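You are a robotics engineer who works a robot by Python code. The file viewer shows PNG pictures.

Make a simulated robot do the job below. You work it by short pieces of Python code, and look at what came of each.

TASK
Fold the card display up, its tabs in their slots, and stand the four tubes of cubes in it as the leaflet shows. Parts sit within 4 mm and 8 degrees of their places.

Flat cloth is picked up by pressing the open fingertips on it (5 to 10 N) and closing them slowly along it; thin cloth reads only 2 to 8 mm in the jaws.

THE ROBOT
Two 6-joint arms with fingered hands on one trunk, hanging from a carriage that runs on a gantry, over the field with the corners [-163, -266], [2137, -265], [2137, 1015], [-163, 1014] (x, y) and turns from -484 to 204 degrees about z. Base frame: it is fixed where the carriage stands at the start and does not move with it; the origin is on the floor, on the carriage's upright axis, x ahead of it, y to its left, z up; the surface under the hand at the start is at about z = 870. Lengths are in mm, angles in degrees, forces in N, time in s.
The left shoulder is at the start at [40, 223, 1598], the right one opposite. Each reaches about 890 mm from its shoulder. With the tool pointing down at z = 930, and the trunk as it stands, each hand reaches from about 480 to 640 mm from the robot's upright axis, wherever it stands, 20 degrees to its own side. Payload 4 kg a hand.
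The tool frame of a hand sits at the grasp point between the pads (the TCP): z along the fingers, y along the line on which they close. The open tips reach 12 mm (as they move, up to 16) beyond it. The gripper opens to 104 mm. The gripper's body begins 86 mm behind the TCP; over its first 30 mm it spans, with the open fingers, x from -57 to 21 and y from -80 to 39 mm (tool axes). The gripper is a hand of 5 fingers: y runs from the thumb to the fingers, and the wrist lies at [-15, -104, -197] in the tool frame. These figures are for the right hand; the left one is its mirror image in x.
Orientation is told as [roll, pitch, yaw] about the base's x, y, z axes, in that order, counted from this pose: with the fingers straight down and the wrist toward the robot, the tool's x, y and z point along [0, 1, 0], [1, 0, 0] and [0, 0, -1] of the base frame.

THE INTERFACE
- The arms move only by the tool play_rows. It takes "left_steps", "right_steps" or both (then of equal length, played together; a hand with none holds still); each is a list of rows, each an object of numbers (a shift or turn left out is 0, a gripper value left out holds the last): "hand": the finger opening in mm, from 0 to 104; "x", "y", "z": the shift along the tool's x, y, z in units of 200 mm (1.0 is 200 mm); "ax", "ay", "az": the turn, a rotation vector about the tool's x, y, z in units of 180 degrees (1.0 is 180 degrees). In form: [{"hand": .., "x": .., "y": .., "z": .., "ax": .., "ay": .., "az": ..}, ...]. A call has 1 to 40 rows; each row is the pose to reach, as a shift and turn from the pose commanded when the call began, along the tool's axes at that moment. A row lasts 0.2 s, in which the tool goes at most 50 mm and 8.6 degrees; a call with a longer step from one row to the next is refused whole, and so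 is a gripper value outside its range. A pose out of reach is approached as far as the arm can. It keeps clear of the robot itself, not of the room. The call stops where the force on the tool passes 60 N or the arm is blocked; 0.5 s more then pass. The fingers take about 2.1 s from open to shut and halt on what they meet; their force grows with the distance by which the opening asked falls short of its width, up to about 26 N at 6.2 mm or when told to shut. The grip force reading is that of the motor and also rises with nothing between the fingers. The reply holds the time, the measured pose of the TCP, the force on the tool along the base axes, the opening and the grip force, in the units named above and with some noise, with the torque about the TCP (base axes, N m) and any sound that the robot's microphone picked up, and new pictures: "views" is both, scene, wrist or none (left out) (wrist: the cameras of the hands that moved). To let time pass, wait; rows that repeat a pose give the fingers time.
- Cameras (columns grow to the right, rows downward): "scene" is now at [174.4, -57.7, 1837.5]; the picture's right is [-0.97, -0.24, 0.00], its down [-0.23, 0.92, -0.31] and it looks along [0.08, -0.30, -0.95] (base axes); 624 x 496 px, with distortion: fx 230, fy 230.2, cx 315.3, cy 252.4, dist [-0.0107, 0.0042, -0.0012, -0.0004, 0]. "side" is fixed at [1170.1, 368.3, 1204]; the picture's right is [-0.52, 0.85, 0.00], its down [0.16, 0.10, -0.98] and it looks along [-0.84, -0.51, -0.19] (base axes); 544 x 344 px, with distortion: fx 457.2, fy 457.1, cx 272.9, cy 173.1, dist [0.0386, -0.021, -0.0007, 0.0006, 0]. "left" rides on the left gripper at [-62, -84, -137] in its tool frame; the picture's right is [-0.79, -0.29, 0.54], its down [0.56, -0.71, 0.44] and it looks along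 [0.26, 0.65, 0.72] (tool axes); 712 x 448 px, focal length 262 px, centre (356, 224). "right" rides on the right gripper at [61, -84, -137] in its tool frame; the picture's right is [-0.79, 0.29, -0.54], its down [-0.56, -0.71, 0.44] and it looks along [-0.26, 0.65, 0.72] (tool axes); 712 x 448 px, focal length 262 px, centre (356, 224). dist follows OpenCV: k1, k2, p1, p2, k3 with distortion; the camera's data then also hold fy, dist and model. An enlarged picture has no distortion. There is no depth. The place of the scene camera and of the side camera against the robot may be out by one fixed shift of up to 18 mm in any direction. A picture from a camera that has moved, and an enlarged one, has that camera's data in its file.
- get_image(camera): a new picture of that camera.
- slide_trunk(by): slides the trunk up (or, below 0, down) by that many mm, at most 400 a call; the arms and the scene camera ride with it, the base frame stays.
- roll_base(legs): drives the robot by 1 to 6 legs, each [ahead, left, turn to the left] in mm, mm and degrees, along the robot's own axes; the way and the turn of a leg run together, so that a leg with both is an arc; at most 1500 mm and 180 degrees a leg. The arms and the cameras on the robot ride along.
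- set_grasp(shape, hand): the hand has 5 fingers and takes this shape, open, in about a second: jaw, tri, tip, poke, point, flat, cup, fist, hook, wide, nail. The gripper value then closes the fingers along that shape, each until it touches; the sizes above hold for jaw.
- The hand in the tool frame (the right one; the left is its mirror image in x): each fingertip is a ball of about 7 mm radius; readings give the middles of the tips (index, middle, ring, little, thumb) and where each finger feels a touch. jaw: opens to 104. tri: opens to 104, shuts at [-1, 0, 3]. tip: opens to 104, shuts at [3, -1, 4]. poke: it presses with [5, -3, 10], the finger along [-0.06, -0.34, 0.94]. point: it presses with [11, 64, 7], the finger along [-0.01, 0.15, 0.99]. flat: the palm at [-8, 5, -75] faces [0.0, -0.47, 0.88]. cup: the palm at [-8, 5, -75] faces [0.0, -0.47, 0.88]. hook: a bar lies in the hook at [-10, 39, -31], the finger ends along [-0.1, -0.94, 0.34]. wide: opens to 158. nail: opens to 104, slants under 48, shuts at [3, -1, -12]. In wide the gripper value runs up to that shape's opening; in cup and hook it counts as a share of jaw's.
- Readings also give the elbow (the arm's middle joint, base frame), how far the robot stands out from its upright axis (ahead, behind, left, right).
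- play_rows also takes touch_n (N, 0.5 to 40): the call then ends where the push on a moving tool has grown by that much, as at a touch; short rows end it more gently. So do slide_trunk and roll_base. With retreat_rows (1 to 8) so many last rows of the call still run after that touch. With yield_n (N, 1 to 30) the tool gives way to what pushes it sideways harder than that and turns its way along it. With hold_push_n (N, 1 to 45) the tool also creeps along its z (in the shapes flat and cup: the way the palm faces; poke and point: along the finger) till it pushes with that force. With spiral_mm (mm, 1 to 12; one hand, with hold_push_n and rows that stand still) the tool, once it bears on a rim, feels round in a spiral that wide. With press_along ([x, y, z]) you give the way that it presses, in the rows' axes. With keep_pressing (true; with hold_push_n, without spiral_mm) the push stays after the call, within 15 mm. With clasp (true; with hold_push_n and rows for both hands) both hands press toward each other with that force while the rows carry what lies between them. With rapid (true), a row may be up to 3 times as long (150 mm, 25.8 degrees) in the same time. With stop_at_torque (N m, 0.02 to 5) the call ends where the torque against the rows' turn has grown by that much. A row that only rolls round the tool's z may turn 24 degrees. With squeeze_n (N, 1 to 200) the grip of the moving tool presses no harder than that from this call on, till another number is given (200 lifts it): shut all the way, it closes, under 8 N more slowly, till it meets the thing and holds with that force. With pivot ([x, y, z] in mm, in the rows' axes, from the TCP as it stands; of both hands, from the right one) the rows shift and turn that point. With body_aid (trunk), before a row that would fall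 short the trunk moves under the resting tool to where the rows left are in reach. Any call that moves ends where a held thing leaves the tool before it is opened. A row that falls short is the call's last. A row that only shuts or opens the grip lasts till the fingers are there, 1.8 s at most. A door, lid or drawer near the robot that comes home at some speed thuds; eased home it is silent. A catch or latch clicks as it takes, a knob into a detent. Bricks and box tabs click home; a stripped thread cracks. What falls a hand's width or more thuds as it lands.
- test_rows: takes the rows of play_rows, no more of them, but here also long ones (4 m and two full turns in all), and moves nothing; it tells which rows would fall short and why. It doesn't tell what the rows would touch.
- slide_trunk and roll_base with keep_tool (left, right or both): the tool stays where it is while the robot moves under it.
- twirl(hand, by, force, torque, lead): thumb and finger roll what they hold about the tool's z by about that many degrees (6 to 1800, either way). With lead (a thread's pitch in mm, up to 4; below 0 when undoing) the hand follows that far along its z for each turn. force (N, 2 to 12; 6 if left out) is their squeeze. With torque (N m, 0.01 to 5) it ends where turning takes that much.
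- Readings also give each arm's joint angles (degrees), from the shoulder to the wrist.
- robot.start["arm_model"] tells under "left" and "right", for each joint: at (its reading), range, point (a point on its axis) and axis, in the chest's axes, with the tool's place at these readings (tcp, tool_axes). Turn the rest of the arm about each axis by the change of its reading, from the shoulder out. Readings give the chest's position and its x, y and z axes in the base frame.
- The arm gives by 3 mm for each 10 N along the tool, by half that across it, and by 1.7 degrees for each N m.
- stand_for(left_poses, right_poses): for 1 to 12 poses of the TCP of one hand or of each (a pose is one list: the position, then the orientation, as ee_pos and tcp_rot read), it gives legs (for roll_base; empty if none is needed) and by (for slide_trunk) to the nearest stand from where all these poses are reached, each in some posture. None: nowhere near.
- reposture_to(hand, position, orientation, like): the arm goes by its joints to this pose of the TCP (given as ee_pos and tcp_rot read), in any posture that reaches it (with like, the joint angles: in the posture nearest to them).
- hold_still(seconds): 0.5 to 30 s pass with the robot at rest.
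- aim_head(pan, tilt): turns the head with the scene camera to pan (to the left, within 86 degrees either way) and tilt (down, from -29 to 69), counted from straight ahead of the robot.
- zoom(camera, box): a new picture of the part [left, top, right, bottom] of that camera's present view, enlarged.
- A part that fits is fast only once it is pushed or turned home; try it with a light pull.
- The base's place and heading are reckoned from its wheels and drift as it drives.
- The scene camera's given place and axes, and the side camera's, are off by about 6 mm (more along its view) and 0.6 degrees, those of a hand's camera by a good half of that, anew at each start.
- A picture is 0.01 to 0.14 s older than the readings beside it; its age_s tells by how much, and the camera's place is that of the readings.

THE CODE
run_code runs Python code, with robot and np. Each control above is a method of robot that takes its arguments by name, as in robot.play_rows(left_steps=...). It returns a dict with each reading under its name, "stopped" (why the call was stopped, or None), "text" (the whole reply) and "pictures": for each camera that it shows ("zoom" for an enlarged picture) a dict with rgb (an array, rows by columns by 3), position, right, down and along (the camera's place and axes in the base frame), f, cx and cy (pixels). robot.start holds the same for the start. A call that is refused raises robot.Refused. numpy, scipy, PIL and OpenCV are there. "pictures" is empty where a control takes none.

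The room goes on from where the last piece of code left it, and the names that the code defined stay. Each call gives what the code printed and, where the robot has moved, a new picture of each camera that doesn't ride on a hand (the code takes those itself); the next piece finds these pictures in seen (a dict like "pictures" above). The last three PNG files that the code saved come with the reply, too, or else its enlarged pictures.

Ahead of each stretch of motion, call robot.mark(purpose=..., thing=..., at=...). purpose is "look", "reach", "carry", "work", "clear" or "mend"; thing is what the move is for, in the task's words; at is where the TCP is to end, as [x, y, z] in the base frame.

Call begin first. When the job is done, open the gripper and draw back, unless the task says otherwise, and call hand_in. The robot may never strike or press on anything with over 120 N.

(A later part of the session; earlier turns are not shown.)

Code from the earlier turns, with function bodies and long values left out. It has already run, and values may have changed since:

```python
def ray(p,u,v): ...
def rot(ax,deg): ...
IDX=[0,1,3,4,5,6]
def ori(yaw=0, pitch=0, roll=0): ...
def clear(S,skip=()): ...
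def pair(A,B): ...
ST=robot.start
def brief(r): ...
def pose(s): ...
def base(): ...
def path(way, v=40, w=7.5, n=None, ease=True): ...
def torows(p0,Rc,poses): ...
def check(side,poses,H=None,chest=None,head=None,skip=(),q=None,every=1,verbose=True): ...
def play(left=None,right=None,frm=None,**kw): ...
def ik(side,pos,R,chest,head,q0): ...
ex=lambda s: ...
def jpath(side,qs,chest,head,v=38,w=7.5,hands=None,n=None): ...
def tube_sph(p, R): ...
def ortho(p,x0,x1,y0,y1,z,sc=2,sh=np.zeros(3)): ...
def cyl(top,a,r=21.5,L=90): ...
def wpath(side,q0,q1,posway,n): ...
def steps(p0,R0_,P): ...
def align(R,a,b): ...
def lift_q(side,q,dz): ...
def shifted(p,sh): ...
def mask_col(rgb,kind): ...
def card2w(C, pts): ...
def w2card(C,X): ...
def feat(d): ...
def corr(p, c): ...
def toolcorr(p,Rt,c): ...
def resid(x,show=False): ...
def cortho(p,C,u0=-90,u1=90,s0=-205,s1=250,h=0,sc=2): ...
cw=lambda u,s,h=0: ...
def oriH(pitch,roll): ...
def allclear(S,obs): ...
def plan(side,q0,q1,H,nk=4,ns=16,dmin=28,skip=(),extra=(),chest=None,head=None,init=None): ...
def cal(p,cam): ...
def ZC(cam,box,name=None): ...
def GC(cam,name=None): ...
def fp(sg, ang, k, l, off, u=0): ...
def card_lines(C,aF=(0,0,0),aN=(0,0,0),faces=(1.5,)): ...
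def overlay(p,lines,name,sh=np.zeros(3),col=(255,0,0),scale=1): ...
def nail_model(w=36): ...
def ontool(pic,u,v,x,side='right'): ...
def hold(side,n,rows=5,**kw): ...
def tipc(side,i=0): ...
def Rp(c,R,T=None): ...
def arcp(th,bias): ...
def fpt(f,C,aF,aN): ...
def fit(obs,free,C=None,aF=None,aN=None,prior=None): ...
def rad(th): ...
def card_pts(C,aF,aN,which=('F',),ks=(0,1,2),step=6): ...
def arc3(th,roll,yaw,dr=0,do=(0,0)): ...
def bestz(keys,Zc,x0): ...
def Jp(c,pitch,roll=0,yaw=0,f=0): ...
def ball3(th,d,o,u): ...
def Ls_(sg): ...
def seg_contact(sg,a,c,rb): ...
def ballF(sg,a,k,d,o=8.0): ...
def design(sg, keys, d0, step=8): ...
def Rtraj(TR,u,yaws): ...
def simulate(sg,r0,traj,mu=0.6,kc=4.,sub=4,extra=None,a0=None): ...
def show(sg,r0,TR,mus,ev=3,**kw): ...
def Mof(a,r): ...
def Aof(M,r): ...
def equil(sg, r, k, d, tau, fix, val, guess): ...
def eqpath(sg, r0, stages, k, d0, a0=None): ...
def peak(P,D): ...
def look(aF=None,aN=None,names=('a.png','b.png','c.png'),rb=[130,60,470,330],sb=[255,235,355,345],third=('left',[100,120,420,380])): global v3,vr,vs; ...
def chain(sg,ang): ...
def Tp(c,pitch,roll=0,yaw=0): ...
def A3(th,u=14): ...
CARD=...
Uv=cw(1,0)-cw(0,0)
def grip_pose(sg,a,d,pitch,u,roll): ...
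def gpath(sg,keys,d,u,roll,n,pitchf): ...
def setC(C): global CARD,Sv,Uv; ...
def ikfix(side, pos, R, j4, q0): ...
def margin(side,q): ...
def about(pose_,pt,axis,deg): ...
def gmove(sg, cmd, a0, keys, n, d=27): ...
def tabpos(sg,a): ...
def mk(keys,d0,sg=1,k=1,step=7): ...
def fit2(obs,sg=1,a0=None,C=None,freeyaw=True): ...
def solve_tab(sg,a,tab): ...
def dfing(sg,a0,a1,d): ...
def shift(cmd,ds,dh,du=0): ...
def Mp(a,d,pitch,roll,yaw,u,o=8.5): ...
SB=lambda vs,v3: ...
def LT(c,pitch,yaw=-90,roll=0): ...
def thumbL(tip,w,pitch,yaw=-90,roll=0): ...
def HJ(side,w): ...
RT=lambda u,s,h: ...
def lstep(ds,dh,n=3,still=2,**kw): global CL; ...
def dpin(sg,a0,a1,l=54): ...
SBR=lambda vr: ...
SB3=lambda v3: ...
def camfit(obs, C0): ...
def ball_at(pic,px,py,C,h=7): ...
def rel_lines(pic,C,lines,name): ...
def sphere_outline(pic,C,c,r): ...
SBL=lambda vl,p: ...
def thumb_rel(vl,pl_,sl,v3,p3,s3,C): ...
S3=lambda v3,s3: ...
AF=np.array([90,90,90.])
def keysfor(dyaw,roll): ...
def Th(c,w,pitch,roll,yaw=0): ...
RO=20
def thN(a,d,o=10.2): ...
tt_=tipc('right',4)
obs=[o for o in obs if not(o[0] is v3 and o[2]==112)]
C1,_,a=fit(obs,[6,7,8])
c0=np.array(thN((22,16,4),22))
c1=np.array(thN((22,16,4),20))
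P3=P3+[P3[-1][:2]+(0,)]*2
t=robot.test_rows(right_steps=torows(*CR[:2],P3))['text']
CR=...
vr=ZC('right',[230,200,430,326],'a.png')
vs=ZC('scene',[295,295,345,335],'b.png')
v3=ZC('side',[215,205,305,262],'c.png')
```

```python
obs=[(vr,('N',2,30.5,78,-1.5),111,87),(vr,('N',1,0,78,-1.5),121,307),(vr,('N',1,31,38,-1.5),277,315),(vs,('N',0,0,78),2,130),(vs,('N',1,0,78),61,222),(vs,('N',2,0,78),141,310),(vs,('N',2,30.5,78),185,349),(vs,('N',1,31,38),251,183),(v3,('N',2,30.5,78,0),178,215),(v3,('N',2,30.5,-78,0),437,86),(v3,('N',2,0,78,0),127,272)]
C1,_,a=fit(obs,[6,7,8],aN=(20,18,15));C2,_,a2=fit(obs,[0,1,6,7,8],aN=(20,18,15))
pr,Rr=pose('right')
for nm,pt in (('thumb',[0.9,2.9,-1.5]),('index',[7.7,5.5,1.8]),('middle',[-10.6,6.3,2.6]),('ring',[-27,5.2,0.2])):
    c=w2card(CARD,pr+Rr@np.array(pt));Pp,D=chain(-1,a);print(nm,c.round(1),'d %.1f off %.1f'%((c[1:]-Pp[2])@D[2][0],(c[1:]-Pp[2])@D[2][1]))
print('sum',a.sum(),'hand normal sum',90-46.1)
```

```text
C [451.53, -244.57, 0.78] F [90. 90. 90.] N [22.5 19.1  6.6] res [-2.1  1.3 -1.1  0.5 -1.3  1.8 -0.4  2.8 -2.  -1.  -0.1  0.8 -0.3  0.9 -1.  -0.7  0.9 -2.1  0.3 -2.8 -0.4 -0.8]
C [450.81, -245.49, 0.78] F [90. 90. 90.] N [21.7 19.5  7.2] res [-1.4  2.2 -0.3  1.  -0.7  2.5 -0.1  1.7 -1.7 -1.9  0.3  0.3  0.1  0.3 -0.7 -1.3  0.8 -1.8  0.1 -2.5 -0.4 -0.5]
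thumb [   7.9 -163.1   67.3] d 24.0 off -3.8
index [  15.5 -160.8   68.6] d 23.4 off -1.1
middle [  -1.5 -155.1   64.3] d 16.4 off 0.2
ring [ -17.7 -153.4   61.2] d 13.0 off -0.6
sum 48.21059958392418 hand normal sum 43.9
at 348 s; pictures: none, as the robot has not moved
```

```python
AN=np.array([22,19.3,7.]);CR=CR[:2]
G1=gmove(-1,CR,list(AN),[[8,48,7],[3,82,7]],14,d=22)
G2=gmove(-1,G1[-1],[3,82,7],[[2,45,52],[1,7,98]],16,d=22)
SRs,qr=check('right',G1+G2,H=HJ('right',4));SLn=check('left',[pose('left')],H=HJ('left',20),verbose=False)[0][0]
print([round(pair(S,SLn)) for S in SRs])
t=robot.test_rows(right_steps=torows(*CR,G1+G2))['text'];print(t[:200])
if 'short' not in t:
    r=play(right=G1,frm={'right':CR});CR=G1[-1];AN=np.array([3,82,7.])
    look(rb=[230,200,430,326],sb=[280,260,360,324],third=('side',[190,185,310,276]))
```

```text
right n 30 ikerr 0.0 margin (np.float64(5.4), 'J2', 6) clear (15, 'table', 29) q end [   8.    5.  127.   21. -107.   20.]
[150, 149, 147, 145, 143, 140, 137, 129, 120, 111, 102, 95, 88, 84, 86, 88, 91, 94, 97, 101, 105, 108, 111, 114, 115, 116, 117, 116, 116, 116]
every row is in reach
right fingertips at the last pose, as now bent (base frame): [[464.0, -93.0, 901.0], [449.0, -92.0, 895.0], [432.0, -91.0, 891.0], [410.0, -93.0, 896.0], [458.0, -81.0, 904.0]]
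t 350.8 stopped: None
  L [509.9, -258.7, 923.6] [-0.3, -36.1, -177.7] F [0.9, -0.1, 9.6] M [0.14, 0.37, -0.01] w 19.3 ff 4.3
  R [457.5, -132.8, 958.9] [19.8, -2.6, -89.2] F [0.1, 1.2, 4.4] M [-0.06, -0.03, 0.04] w 9.7 ff 20.0
  | left_touch: [[-10.3, 22.1, 11.2], -, -, -, [0.7, -15.3, -11.7]]
  | right_touch: [[6.3, 6.4, 1.6], [-10.1, 4.8, 1.5], [-25.8, 4.9, 0.0], [-45.4, 5.0, -12.1], [1.4, 3.2, -0.4]]
  | right joints allow a turn about the tool's z of: [20.0, -100.0]
at 351 s; pictures: scene, side, a.png, b.png, c.png
```

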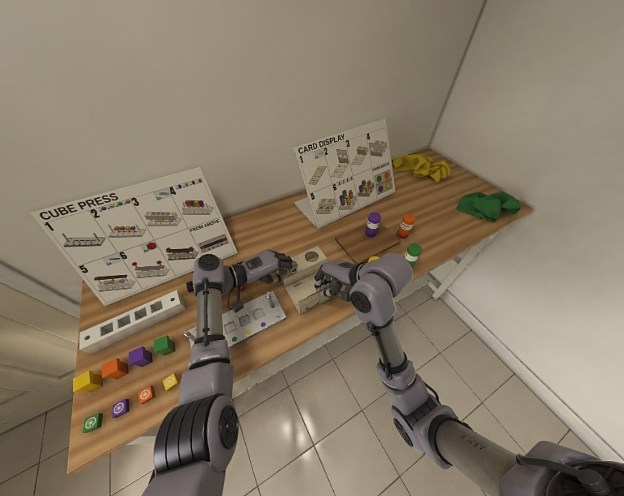

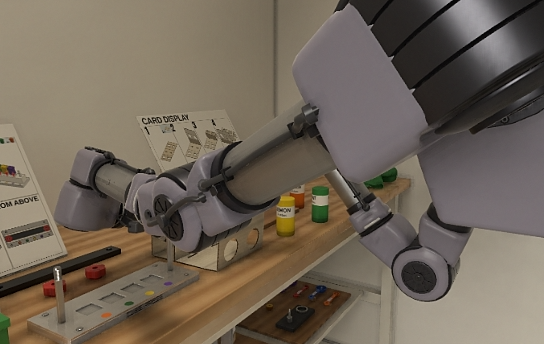

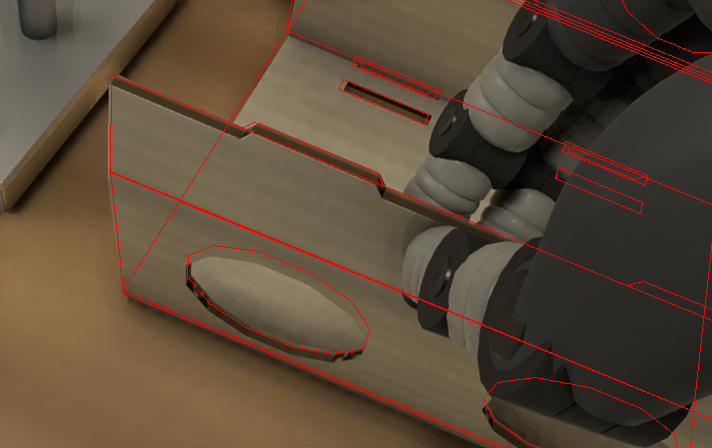

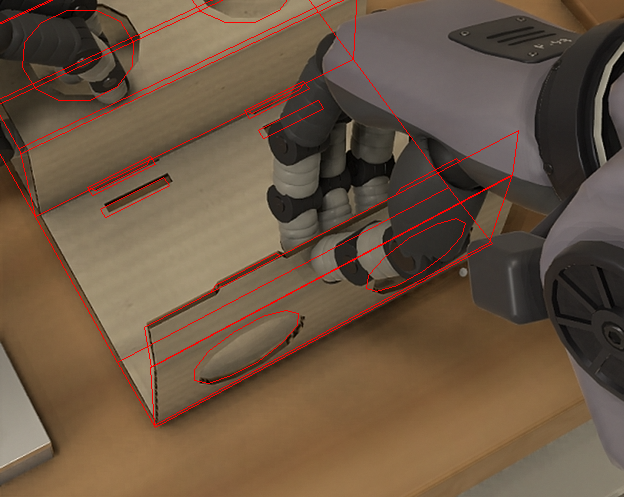

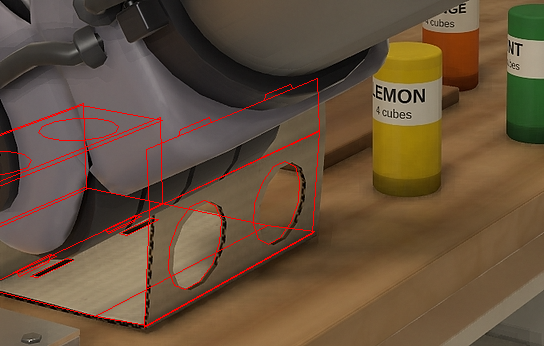

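```python
r=play(right=G2[:9],frm={'right':CR});CR=G2[8]
f=(9/16*.5+.5*(.5-.5*np.cos(np.pi*9/16)));K=np.array([[3,82,7],[2,45,52],[1,7,98.]]);tt=np.r_[0,np.cumsum(np.abs(np.diff(K,axis=0)).sum(1))];AN=np.array([np.interp(f*tt[-1],tt,K[:,i]) for i in range(3)]);print(AN)
look(rb=[230,200,430,326],sb=[280,270,360,334],third=('side',[190,195,310,286]))
```

```text
t 353.2 stopped: None
  L [510.0, -258.8, 923.6] [-0.3, -36.1, -177.7] F [1.2, -0.4, 8.8] M [0.1, 0.37, -0.03] w 19.3 ff 5.3
  R [457.0, -94.1, 936.1] [20.0, 5.6, -89.1] F [0.3, 3.0, 4.3] M [-0.1, -0.04, 0.08] w 9.9 ff 19.7
  | left_touch: [[-11.4, 22.6, 12.0], -, -, -, [-0.4, -15.1, -11.8]]
  | right_touch: [[5.5, 4.9, 3.5], [-9.6, 4.4, 3.1], [-26.5, 5.9, 2.4], [-44.8, 4.8, -11.0], [1.9, 0.7, -1.4]]
  | right joints allow a turn about the tool's z of: [20.0, -100.0]
[ 1.8 38.5 59.8]
at 353 s; pictures: scene, side, a.png, b.png, c.png
```

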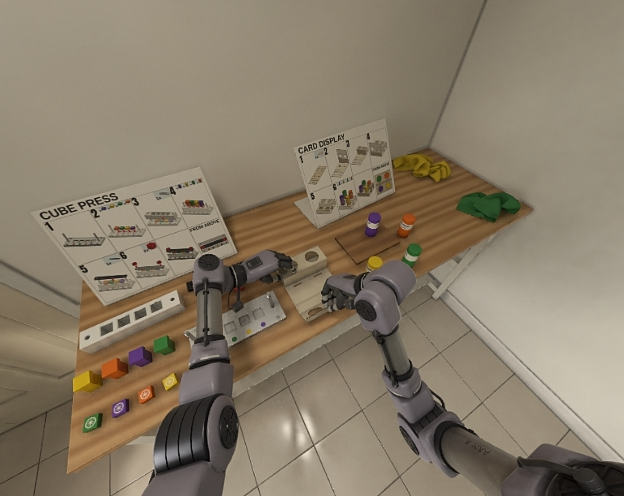

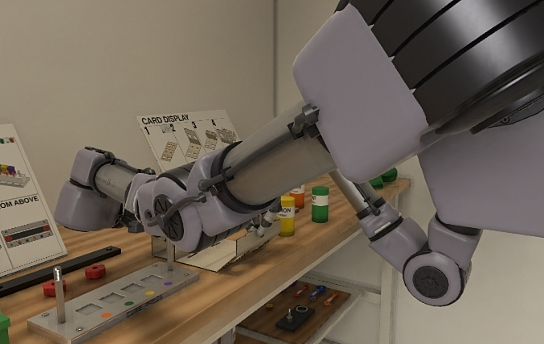

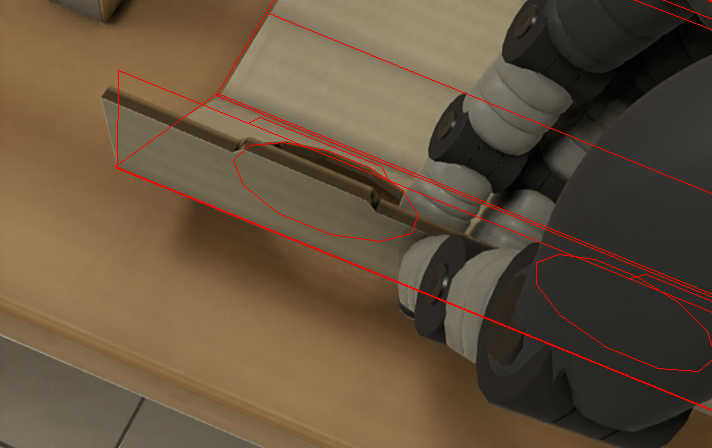

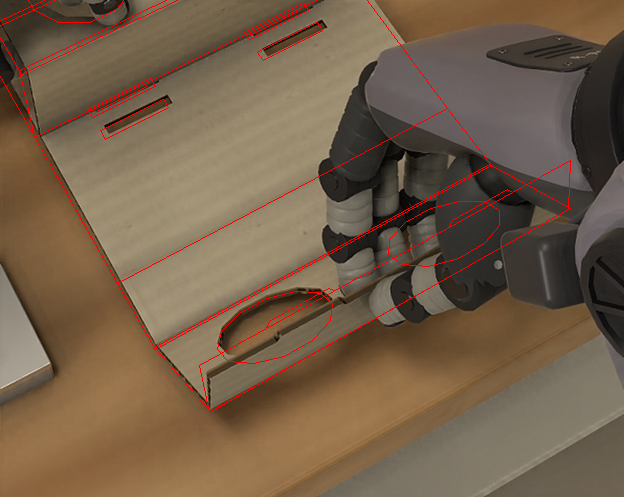

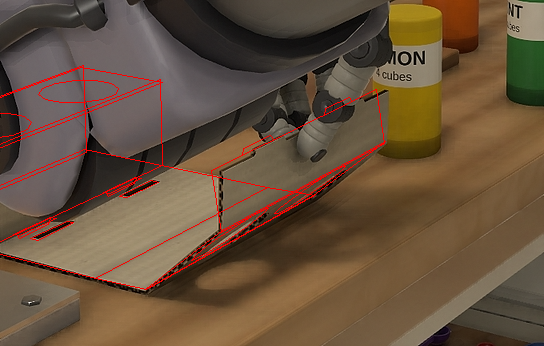

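```python
r=play(right=G2[9:],frm={'right':CR},squeeze_n=25);CR=G2[-1];AN=np.array([1,7,90.])
vr=ZC('right',[230,200,430,326],'a.png');vs=ZC('scene',[295,295,345,335],'b.png');v3=ZC('side',[215,225,305,282],'c.png');print(ST['right_fingertips'],[tipc('right',i).round(1) for i in range(5)])
```

```text
t 354.9 stopped: None
  L [509.7, -259.1, 923.9] [-0.3, -36.1, -177.7] F [0.7, 0.6, 9.6] M [0.12, 0.34, -0.01] w 19.3 ff 5.5
  R [458.0, -82.0, 903.9] [20.0, 11.4, -89.0] F [-0.1, 0.6, 3.5] M [-0.05, 0.0, 0.07] w 9.3 ff 25.1
  | left_touch: [[-10.5, 21.5, 12.1], -, -, -, [-0.3, -15.5, -11.8]]
  | right_touch: [[5.9, 5.7, 2.5], [-9.8, 5.1, 3.3], [-27.4, 5.4, 0.9], [-45.7, 4.5, -11.8], [1.1, 3.2, -1.4]]
  | right joints allow a turn about the tool's z of: [20.0, -100.0]
[[5.9, 9.8, 3.8], [-10.1, 9.9, 3.2], [-27.7, 9.7, 1.6], [-45.3, 11.1, -12.2], [1.4, -2.1, -0.3]] [array([  15.6, -153.2,   27.4]), array([   0.3, -154. ,   22.6]), array([ -16.8, -155. ,   18.2]), array([ -38. , -152.2,   24.8]), array([   9.9, -164.4,   32.1])]
at 355 s; pictures: scene, side, a.png, b.png, c.png
```

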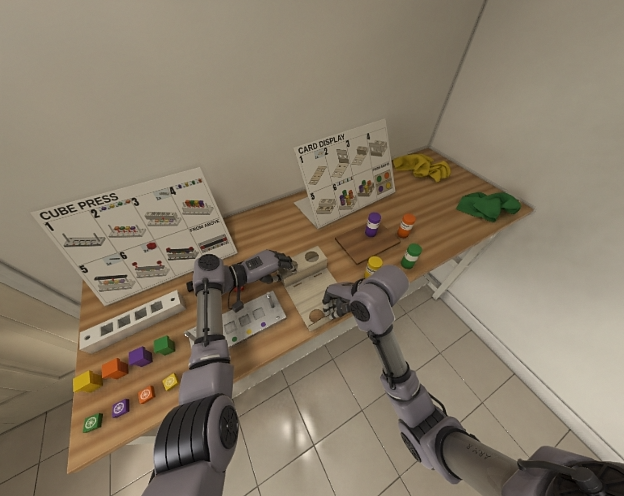

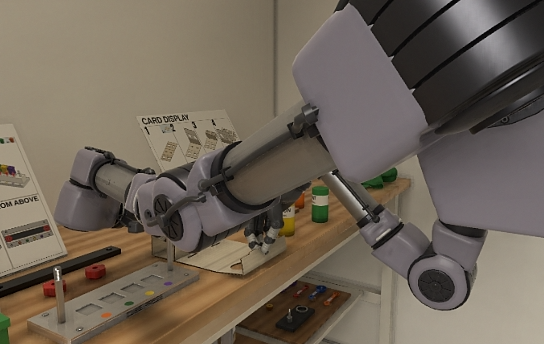

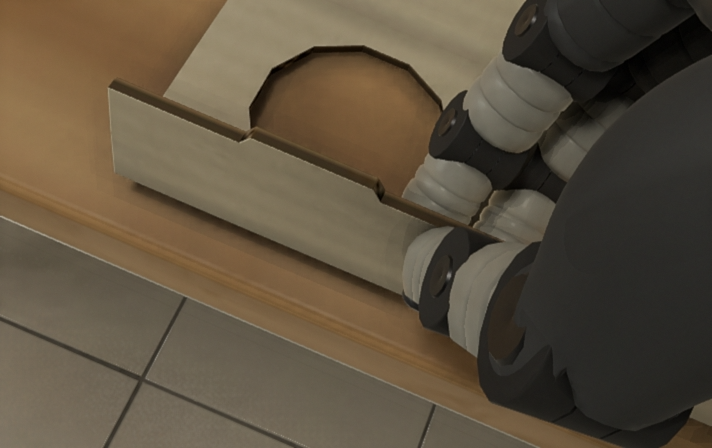

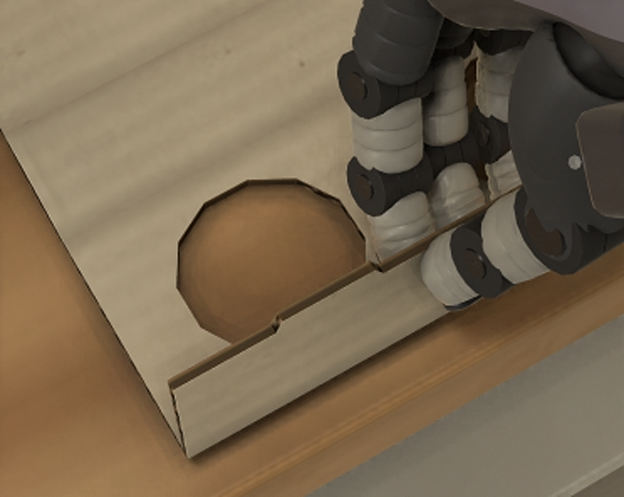

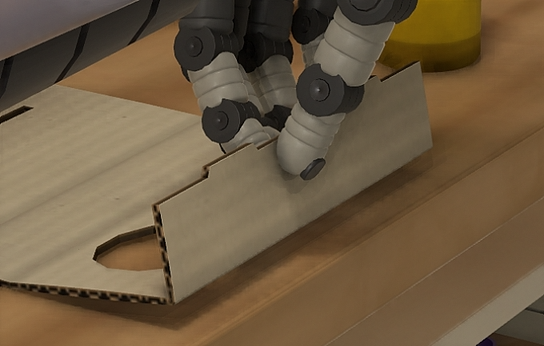

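```python
obs=[(v3,('N',2,30.5,78,-1.5),160,204),(v3,('N',2,0,78,-1.5),173,300),(v3,('N',2,30.5,-78,-1.5),421,60),(v3,('N',2,0,-78,-1.5),433,146),(v3,('N',1,0,78,0),0,283),
(vs,('N',2,30.5,78,-1.5),174,390),(vs,('N',2,0,78,-1.5),189,457),(vs,('N',1,0,78),75,262),(vs,('N',0,0,78),2,130),(vr,('N',2,30.5,78,-1.5),109,88),(vr,('N',2,0,78,-1.5),113,172)]
C2,_,a=fit(obs,[0,1,7,8],aN=(1,7,92));
setC(C2);AN=a.copy();pr,Rr=pose('right')
for nm,pt in (('thumb',[1.1,3.2,-1.4]),('index',[5.9,5.7,2.5]),('middle',[-9.8,5.1,3.3]),('ring',[-27.4,5.4,0.9])):
    c=w2card(CARD,pr+Rr@np.array(pt));Pp,D=chain(-1,a);print(nm,c.round(1),'d %.1f off %.1f'%((c[1:]-Pp[2])@D[2][0],(c[1:]-Pp[2])@D[2][1]))
print(w2card(CARD,pr),w2card(CARD,CR[0]))
```

```text
C [451.21, -246.09, 0.78] F [90. 90. 90.] N [ 1.   6.3 92.6] res [ 0.3 -0.4  1.2  0.4 -1.2 -0.6 -0.9 -0.8  2.9  0.4  0.2  0.9  0.1  1.2 -3.5 -4.4 -0.3  2.4  0.2  0.2  1.   0.6]
thumb [   9.6 -160.5   31.9] d 24.8 off -2.9
index [  15.4 -158.5   29.4] d 22.7 off -0.5
middle [   0.9 -160.2   23.6] d 16.6 off -1.2
ring [ -16.4 -160.6   19.8] d 12.9 off -1.0
[   9.  -164.    30.9] [   7.4 -163.    30. ]
at 355 s; pictures: none, as the robot has not moved
```

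```python
UT=8.3
def thW(a,d,o,w,pitch,dz=0):
    c=ballF(-1,np.array(a,float),2,d,o);return Th((UT,c[0]-2.3,c[1]+dz),w,pitch,RO)
ks=[((0.5,4,101),25,7.3,14,-13),((0,2,114),24,7.5,26,-13),((0,0,129),22.5,7.8,34,-5),((0,0,141),21,8.2,36,2),((0,0,152),20,8.5,36,7)]
way=[CR+(8,)]+[thW(*k) for k in ks]
for p in way:
    T_=[w2card(CARD,p[0]+p[1]@np.array(x)) for x in ([0,-(8+p[2]/2),2.7],[-28,7+p[2]/2,0],[7.5,7+p[2]/2,3.7])];print(np.round(T_).tolist())
P4=path(way,v=5,w=2.5);print(len(P4),[round(p[2]) for p in P4])
SRs,qr=check('right',P4)
t=robot.test_rows(right_steps=torows(*CR,P4))['text'];print(t[:100])
if 'short' not in t:
    r=hold('left',15,rows=3)
    r=play(right=P4,frm={'right':CR},squeeze_n=200);CR=P4[-1]
    vr=ZC('right',[230,240,430,366],'a.png');vs=ZC('scene',[295,295,345,335],'b.png');v3=ZC('side',[215,235,285,279],'c.png');print([tipc('right',i).round(1) for i in range(5)])
```

```text
[[8.0, -175.0, 30.0], [-19.0, -154.0, 18.0], [16.0, -152.0, 27.0]]
[[8.0, -165.0, 30.0], [-19.0, -138.0, 16.0], [16.0, -136.0, 25.0]]
[[8.0, -161.0, 26.0], [-19.0, -123.0, 9.0], [16.0, -121.0, 18.0]]
[[8.0, -157.0, 21.0], [-19.0, -108.0, 10.0], [16.0, -108.0, 18.0]]
[[8.0, -154.0, 18.0], [-19.0, -102.0, 13.0], [16.0, -103.0, 21.0]]
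[[8.0, -151.0, 15.0], [-19.0, -100.0, 15.0], [16.0, -101.0, 23.0]]
15 [9, 11, 13, 17, 22, 27, 30, 31, 33, 34, 35, 36, 36, 36, 36]
right n 15 ikerr 0.1 margin (np.float64(7.7), 'J4', 2) clear (5, 'table', 5) q end [  1.   4. 127.  19. -82.  13.]
every row is in reach
right fingertips at the last pose, as now bent (base frame): [[465.0, -130.0, 
t 355.7 stopped: None
  L [509.8, -259.2, 923.6] [-0.2, -36.2, -177.8] F [3.0, 1.3, 13.6] M [0.13, 0.45, -0.06] w 19.3 ff 4.4
  R [458.0, -82.3, 903.8] [20.0, 11.4, -89.1] F [-1.0, 0.8, 3.2] M [-0.09, 0.0, 0.07] w 9.0 ff 25.3
  | left_mean force: [1.93, 1.53, 13.28]
  | left_touch: [[-10.6, 23.3, 12.8], -, -, -, [0.5, -14.7, -11.9]]
  | right_mean force: [-1.17, 0.44, 2.82]
  | right_touch: [[6.0, 6.3, 3.5], [-10.5, 5.1, 2.9], [-27.1, 5.0, 2.4], [-45.1, 5.0, -11.8], [1.8, 2.9, -1.5]]
  | left joints allow a turn about the tool's z of: [0.0, -10.0]
t 359.2 stopped: None
  L [509.7, -259.3, 923.5] [-0.2, -36.2, -177.8] F [3.7, 0.7, 14.8] M [0.15, 0.44, -0.04] w 19.5 ff 5.1
  R [457.4, -118.8, 893.9] [20.0, -6.5, -89.1] F [-0.4, 6.5, 5.7] M [0.25, 0.0, -0.01] w 35.3 ff 0.0
  | left_touch: [[-11.7, 22.6, 12.0], -, -, -, [0.0, -14.7, -10.0]]
  | right_touch: [-, -, -, -, [-4.8, -30.3, 11.7]]
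  | right joints allow a turn about the tool's z of: [20.0, -110.0]
[array([  17.2, -102.1,   22.3]), array([  -0.1, -101.5,   16.2]), array([ -17.8, -102.1,   13.9]), array([ -41. , -100.4,   18.8]), array([   9.1, -154.8,   13.9])]
at 360 s; pictures: scene, side, a.png, b.png, c.png
```

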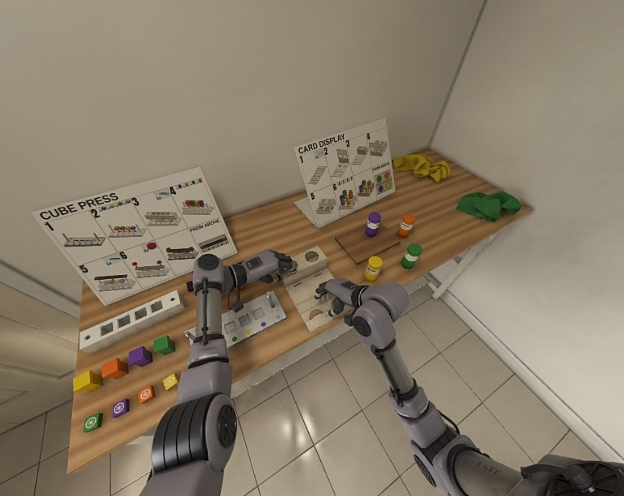

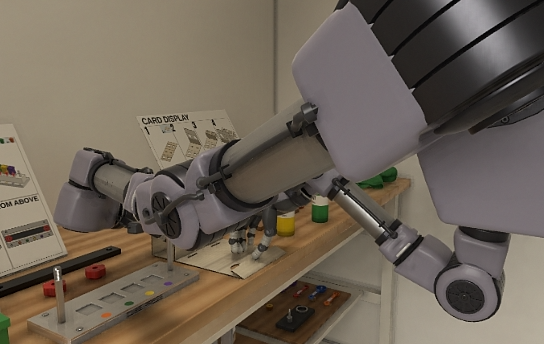

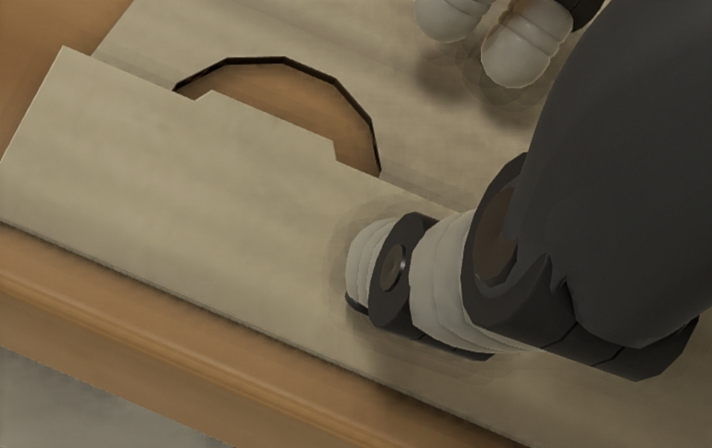

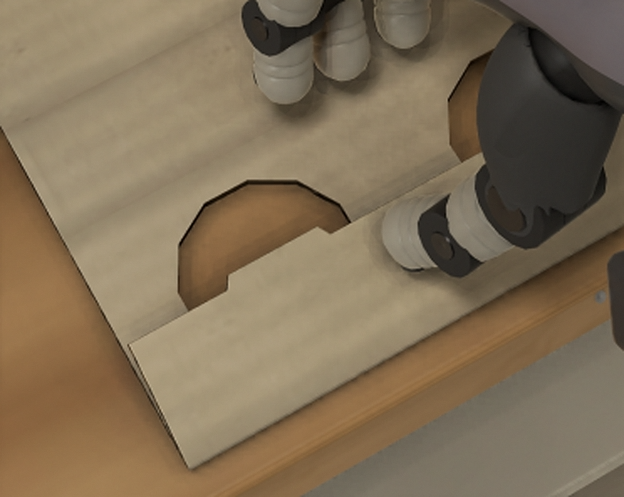

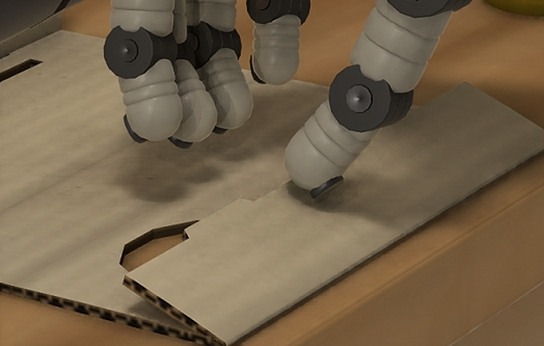

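```python
v3=ZC('side',[222,258,262,283],'a.png');v3b=ZC('side',[255,238,295,263],'b.png')
```

```text
at 360 s; pictures: a.png, b.png
```

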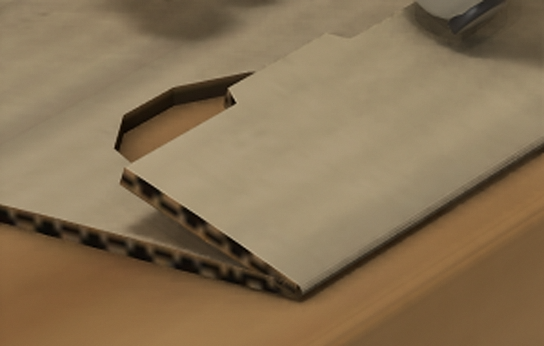

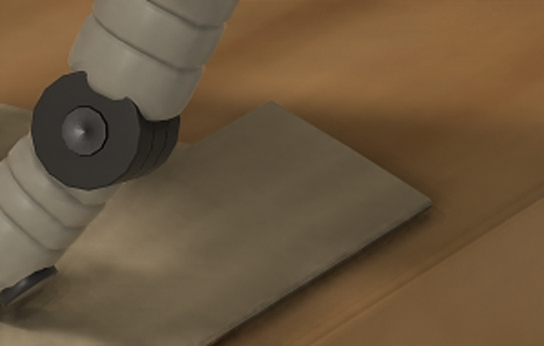

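```python
def onu(pic,px,py,u,C=None):
    C=CARD if C is None else C
    o,d=ray(pic,px,py);o_=w2card(C,o);d_=w2card(C,o+d)-o_;t=(u-o_[0])/d_[0];return (o_+t*d_)[1:]
def edge_ang(pic,p,q,u):
    A,B=onu(pic,*p,u),onu(pic,*q,u);d=B-A;return round(float(np.degrees(np.arctan2(d[1],d[0]))),1),round(float(np.linalg.norm(d)),1),A.round(1)
print('wall',edge_ang(v3,(303,289),(127,169),78),'top',edge_ang(v3,(298,301),(0,221),78),'far wall',edge_ang(v3b,(431,201),(272,101),-78))
```

```text
wall (20.9, 30.5, array([-163.3,   -1.1])) top (0.7, 49.3, array([-162.5,   -3. ])) far wall (21.2, 30.5, array([-164.7,   -1.2]))
at 360 s; pictures: none, as the robot has not moved
```

```python
way=[CR,Th((8,-155,21),50,11,RO),Th((7,-162,28),72,17,RO),Th((6,-168,37),94,24,21),Th((4,-166,44),104,28,22),Th((3,-155,43),104,30,22)]
P5=path(way,v=9,w=3);print(len(P5),[round(p[2]) for p in P5])
SRs,qr=check('right',P5);CP=card_pts(CARD,AF,(8,45,89),which=('F','N'));print([round(pair(S,CP)) for S in SRs])
t=robot.test_rows(right_steps=torows(*CR[:2],P5))['text'];print(t[:100])
if 'short' not in t:
    r=play(right=P5,frm={'right':CR[:2]});CR=P5[-1];AN=np.array([8,45,89.])
    vr=ZC('right',[200,290,430,435],'a.png');vs=ZC('scene',[285,275,345,323],'b.png');v3=ZC('side',[205,215,285,272],'c.png');print([tipc('right',i).round(1) for i in range(5)])
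```

```text
10 [41, 51, 62, 72, 80, 89, 97, 102, 104, 104]
right n 10 ikerr 0.2 margin (np.float64(11.1), 'J2', 7) clear (14, 'table', 0) q end [ -6.   9. 131.  24. -56.   9.]
[-7, -2, 1, 7, 14, 21, 24, 22, 15, 11]
every row is in reach
right fingertips at the last pose, as now bent (base frame): [[462.0, -163.0, 
t 362.6 stopped: None
  L [509.6, -259.5, 923.4] [-0.2, -36.2, -177.9] F [2.5, 1.8, 15.1] M [0.17, 0.44, -0.08] w 19.5 ff 5.2
  R [453.4, -140.1, 947.9] [21.9, -29.9, -89.3] F [0.1, 1.0, 0.9] M [0.08, 0.02, -0.01] w 101.6 ff 0.0
  | left_touch: [[-10.7, 22.9, 12.2], -, -, -, [0.0, -15.2, -11.1]]
  | right_touch: [-, -, -, -, [-2.8, -64.3, 6.4]]
  | right joints allow a turn about the tool's z of: [30.0, -130.0]
[array([ 15.7, -57.7, 103.9]), array([ -4.2, -53.1,  96.5]), array([-24.8, -52.2,  92.3]), array([-52.6, -58.8,  96.8]), array([   3.3, -161.6,   42.6])]
at 363 s; pictures: scene, side, a.png, b.png, c.png
```

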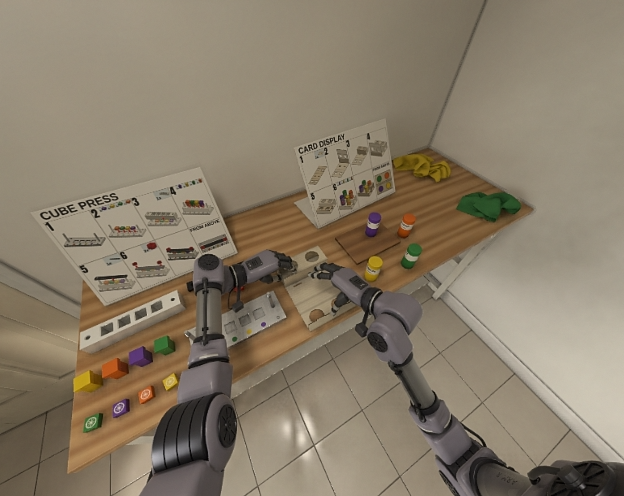

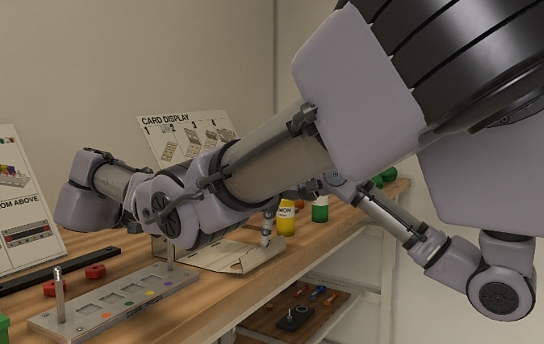

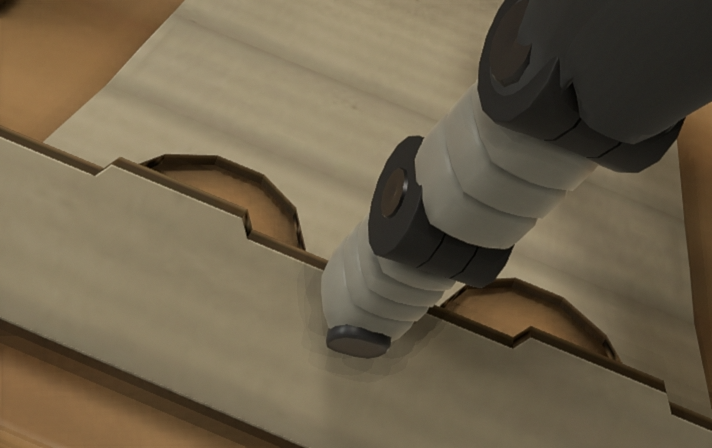

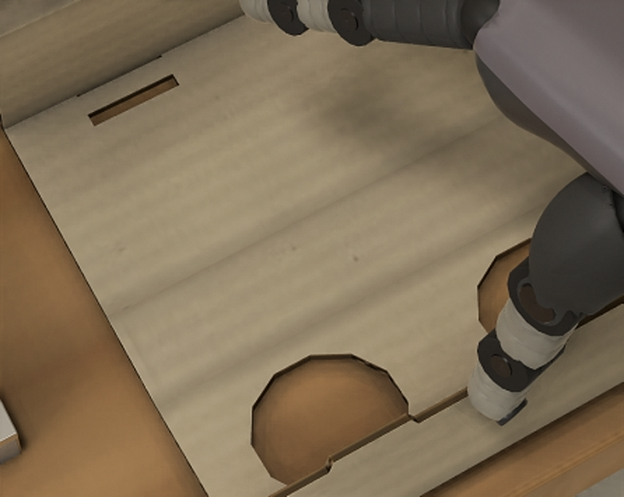

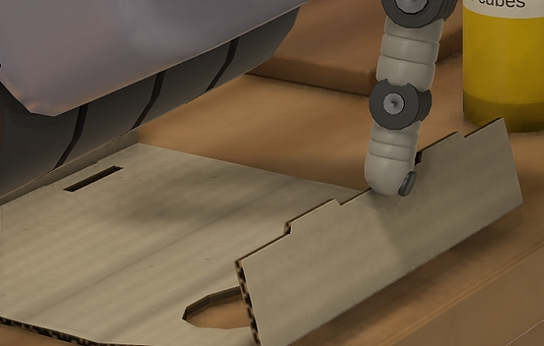

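```python
way=[CR,Th((3,-166,43),104,33,22),Th((3,-176,37),104,37,22)]
P6=path(way,v=9,w=3)
t=robot.test_rows(right_steps=torows(*CR[:2],P6))['text'];print(t[:60])
if 'short' not in t:
    r=play(right=P6,frm={'right':CR[:2]});CR=P6[-1]
    vr=ZC('right',[180,280,430,437],'a.png');vs=ZC('scene',[290,285,350,333],'b.png');v3=ZC('side',[205,225,285,276],'c.png');print([tipc('right',i).round(1) for i in range(5)],ST['right_fingertips'])
```

```text
every row is in reach
right fingertips at the last pose, as 
t 364.0 stopped: None
  L [509.6, -259.5, 923.4] [-0.2, -36.2, -177.9] F [3.2, 1.9, 15.1] M [0.12, 0.46, -0.06] w 19.5 ff 5.1
  R [452.7, -114.7, 948.1] [21.7, -37.0, -89.4] F [-0.2, -0.3, 0.1] M [0.03, 0.01, 0.01] w 103.2 ff 0.1
  | left_touch: [[-11.2, 23.9, 12.1], -, -, -, [-0.3, -14.4, -11.0]]
  | right joints allow a turn about the tool's z of: [30.0, -140.0]
[array([ 15. , -86.4, 110.8]), array([ -4.5, -79.7, 105.2]), array([-25.7, -77.7, 102.1]), array([-54.1, -86.6, 105.5]), array([   4. , -177.3,   38.6])] [[11.6, 57.4, 3.0], [-9.7, 59.4, 3.8], [-30.8, 59.2, -0.6], [-54.2, 54.2, -18.6], [0.0, -58.7, 1.6]]
at 364 s; pictures: scene, side, a.png, b.png, c.png
```

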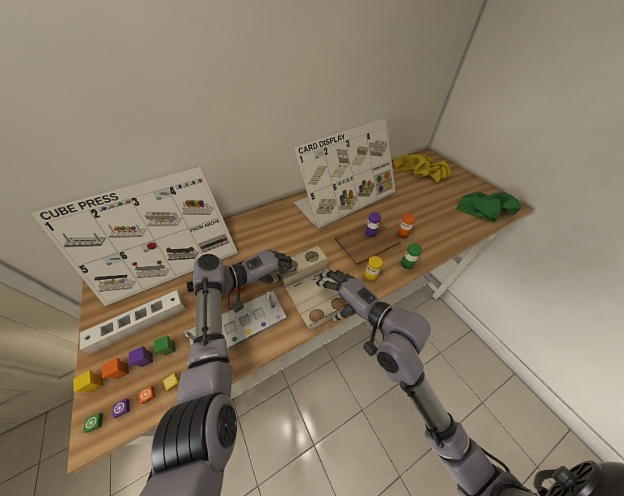

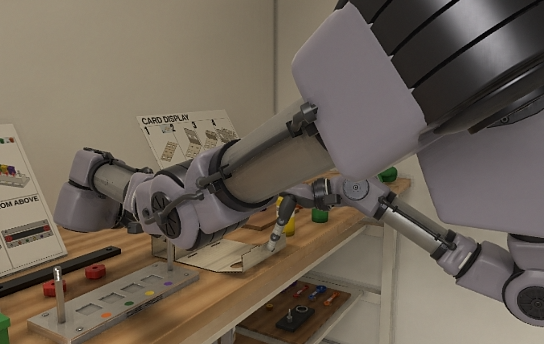

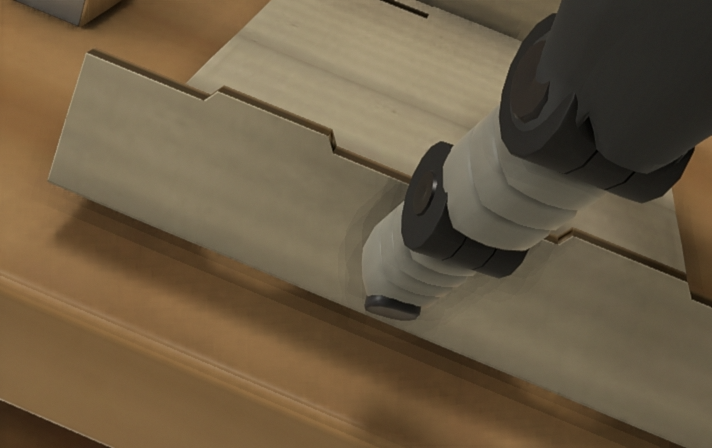

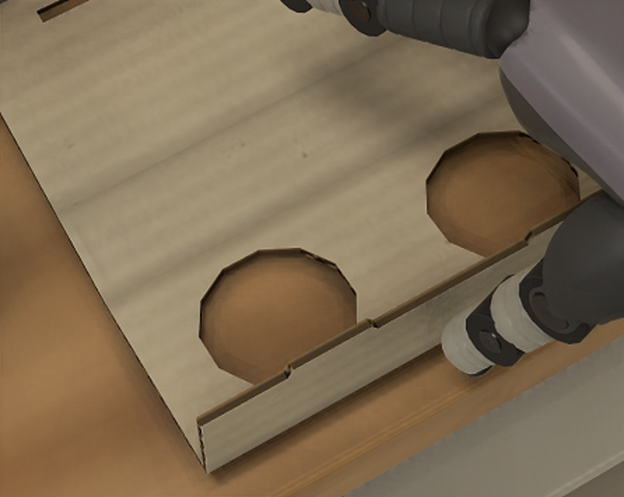

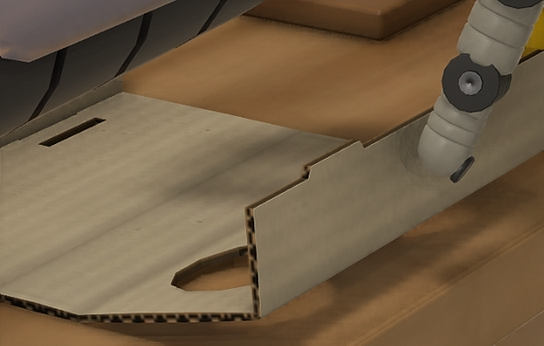

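```python
v3=ZC('side',[203,250,248,278],'a.png');v3b=ZC('side',[272,222,312,262],'b.png');vs=ZC('scene',[288,292,328,330],'c.png')
```

```text
at 364 s; pictures: a.png, b.png, c.png
```

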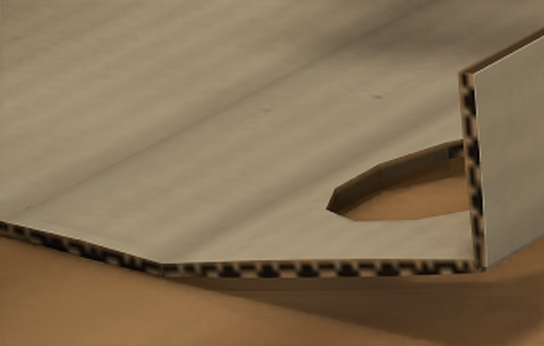

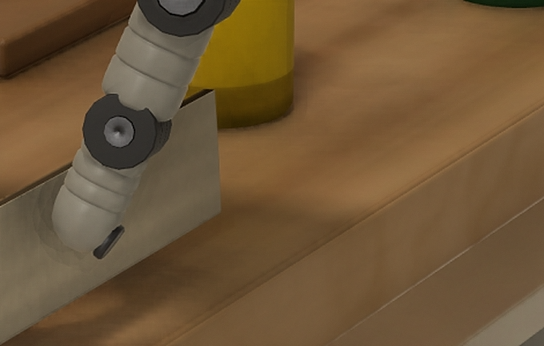

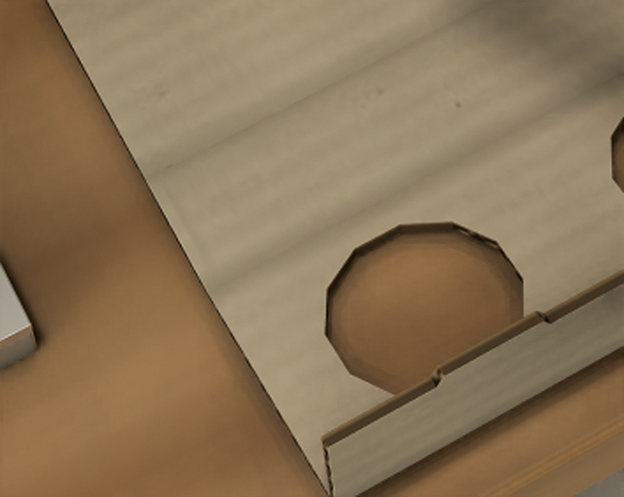

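```python
print('wall',edge_ang(v3,(487,266),(475,74),78),'top',edge_ang(v3,(484,271),(162,279),78),'outer',edge_ang(v3,(162,264),(0,220),78),'far wall',edge_ang(v3b,(221,212),(215,91),-78))
```

```text
wall (86.8, 29.9, array([-161.5,   12.7])) top (-13.3, 62.3, array([-160.9,   11.8])) outer (0.9, 32.1, array([-100.3,   -0.1])) far wall (86.6, 30.3, array([-163.2,   11.8]))
at 364 s; pictures: none, as the robot has not moved
```

```python
AN=np.array([0,13.5,80.])
def tipM(w): return np.array([-10,7+w/2,4.])
def Fg(c,w,pitch,roll,yaw=0):
    R=rot(Uv,-pitch)@ori(CARD[2]+yaw,0,roll);return (cw(*c)-R@tipM(w),R,w)
def fN(a,d,u=8,o=9.0): c=ballF(-1,np.array(a,float),1,d,o);return (u,c[0]-1.5,c[1])
for RR in (14,20):
  ways=[Fg((8,-150,85),70,44,20),Fg((8,-184,45),52,50,RR),Fg((8,-182,8),50,52,RR),Fg((8,-170,6),50,52,RR),Fg(fN((6,32,80),57),50,50,RR),Fg(fN((16,50,80),55),50,46,RR),Fg(fN((36,66,80),53),50,41,RR),Fg(fN((55,80,80),50),48,36,RR),Fg(fN((64,94,80),47),46,33,RR),Fg(fN((64,104,80),46),45,32,RR),Fg(fN((90,90,90),46),42,24,RR)]
  ch,hd=base();q=np.array(ST['right_joint angles'])
  for p in ways:
    q,e,PP=ik('right',p[0],p[1],ch,hd,q);print(RR,w2card(CARD,p[0]+p[1]@tipM(p[2])).round(),w2card(CARD,p[0]+p[1]@np.array([0,-8-p[2]/2,2.7])).round(),'e%.0f'%e,q[IDX].round(),margin('right',q).min().round())
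```

```text
14 [   8. -150.   85.] [  17. -214.   29.] e0 [-28.   4. 139.  29. -30.  -9.] 5.0
14 [   8. -184.   45.] [  17. -230.   -4.] e0 [-36.  -0. 136.  42. -17. -33.] 8.0
14 [   8. -182.    8.] [  17. -225.  -41.] e0 [-35.   5. 130.  64.  -9. -51.] 14.0
14 [   8. -170.    6.] [  17. -213.  -43.] e0 [-33.   4. 128.  61. -10. -49.] 14.0
14 [   8. -152.   30.] [  17. -197.  -18.] e0 [-30.  -0. 130.  41. -17. -32.] 10.0
14 [   8. -131.   54.] [  17. -179.   10.] e0 [-24.  -3. 133.  27. -28. -19.] 7.0
14 [  8. -94.  71.] [  17. -145.   31.] e0 [-15.  -5. 132.  18. -40. -10.] 5.0
14 [  8. -59.  66.] [  17. -112.   32.] e0 [ -7.  -4. 127.  14. -48.  -5.] 6.0
14 [  8. -44.  53.] [ 17. -97.  23.] e0 [ -4.  -4. 123.  13. -50.  -4.] 6.0
14 [  8. -41.  46.] [ 17. -94.  17.] e0 [ -3.  -4. 122.  13. -51.  -3.] 6.0
14 [  8. -24.  40.] [ 17. -77.  20.] e0 [  4.  -4. 118.  10. -61.   0.] 6.0
20 [   8. -150.   85.] [  17. -214.   29.] e0 [-28.   4. 139.  29. -30.  -9.] 5.0
20 [   8. -184.   45.] [  17. -231.   -3.] e0 [-36.   8. 135.  50. -14. -30.] 9.0
20 [   8. -182.    8.] [  17. -226.  -40.] e0 [-35.  15. 129.  82.  -7. -57.] 15.0
20 [   8. -170.    6.] [  17. -214.  -42.] e0 [-33.  13. 128.  78.  -8. -54.] 16.0
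20 [   8. -152.   30.] [  17. -198.  -17.] e0 [-30.   7. 130.  51. -16. -31.] 14.0
20 [   8. -131.   54.] [  17. -180.   10.] e0 [-25.   4. 132.  35. -26. -15.] 12.0
20 [  8. -94.  71.] [  17. -146.   32.] e0 [-15.   3. 131.  26. -38.  -5.] 13.0
20 [  8. -59.  66.] [  17. -113.   33.] e0 [ -7.   2. 127.  22. -46.  -1.] 12.0
20 [  8. -44.  53.] [ 17. -97.  24.] e0 [ -4.   2. 123.  22. -49.  -0.] 12.0
20 [  8. -41.  46.] [ 17. -94.  18.] e0 [ -3.   2. 122.  22. -49.  -0.] 12.0
20 [  8. -24.  40.] [ 17. -78.  21.] e0 [  3.   2. 118.  19. -60.   4.] 12.0
at 364 s; pictures: none, as the robot has not moved
```

```python
RR=14
way=[CR,Fg((6,-150,84),72,42,19),Fg((8,-183,45),54,46,15),Fg((8,-182,11),50,48,RR),Fg((8,-171,6.5),50,48,RR)]
Pa=path(way,v=22,w=4)
way=[Pa[-1],Fg((8,-164,14),50,48,RR),Fg(fN((6,32,80),56),50,48,RR),Fg(fN((16,50,80),55),50,45,RR),Fg(fN((34,66,80),53),50,41,RR)]
Pb=path(way,v=10,w=4)
print(len(Pa),len(Pb));SRs,qr=check('right',Pa+Pb);CP=card_pts(CARD,AF,AN,which=('F','N'));print([round(pair(S,CP)) for S in SRs[:len(Pa)+2]],[clear(S)[0] for S in SRs])
t=robot.test_rows(right_steps=torows(*CR[:2],Pa+Pb))['text'];print(t[:60])
if 'short' not in t:
    robot.mark(purpose='work',thing='low flap of the card display',at=[float(x) for x in Pb[-1][0]])
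    r=play(right=Pa+Pb,frm={'right':CR[:2]});CR=Pb[-1];AN=np.array([34,66,80.])
    look(rb=[200,170,450,327],sb=[280,255,360,319],third=('side',[190,195,300,264]));print([tipc('right',i).round(1) for i in range(5)])
```

```text
8 12
right n 20 ikerr 0.2 margin (np.float64(4.0), 'J2', 3) clear (2, 'table', 7) q end [-15.  -5. 132.  18. -40. -10.]
[18, 33, 34, 17, 13, 14, 11, 3, -2, -7] [35, 39, 45, 49, 48, 27, 6, 2, 6, 13, 19, 13, 8, 5, 6, 11, 17, 21, 25, 26]
every row is in reach
right fingertips at the last pose, as 
t 368.5 stopped: None
  L [510.9, -261.5, 923.0] [-0.3, -36.4, -177.8] F [2.4, -0.7, 15.9] M [0.13, 0.46, 0.0] w 19.4 ff 5.4
  R [467.3, -122.3, 927.5] [14.1, -41.0, -89.6] F [-0.3, 1.4, 0.4] M [-0.02, -0.01, -0.04] w 50.8 ff 0.1
  | left_touch: [[-11.3, 22.8, 11.9], -, [30.5, 5.3, -0.8], -, [0.0, -14.3, -11.6]]
  | right_touch: [-, [-14.0, 33.6, 13.0], [-33.2, 31.7, 8.0], -, -]
  | right joints allow a turn about the tool's z of: [0.0, -130.0]
[array([ 27.1, -98.3,  74.3]), array([  8.8, -94.2,  72.1]), array([ -9.9, -95.1,  70. ]), array([-34.4, -98. ,  76.2]), array([  19. , -146.3,   30.2])]
at 369 s; pictures: scene, side, a.png, b.png, c.png
```

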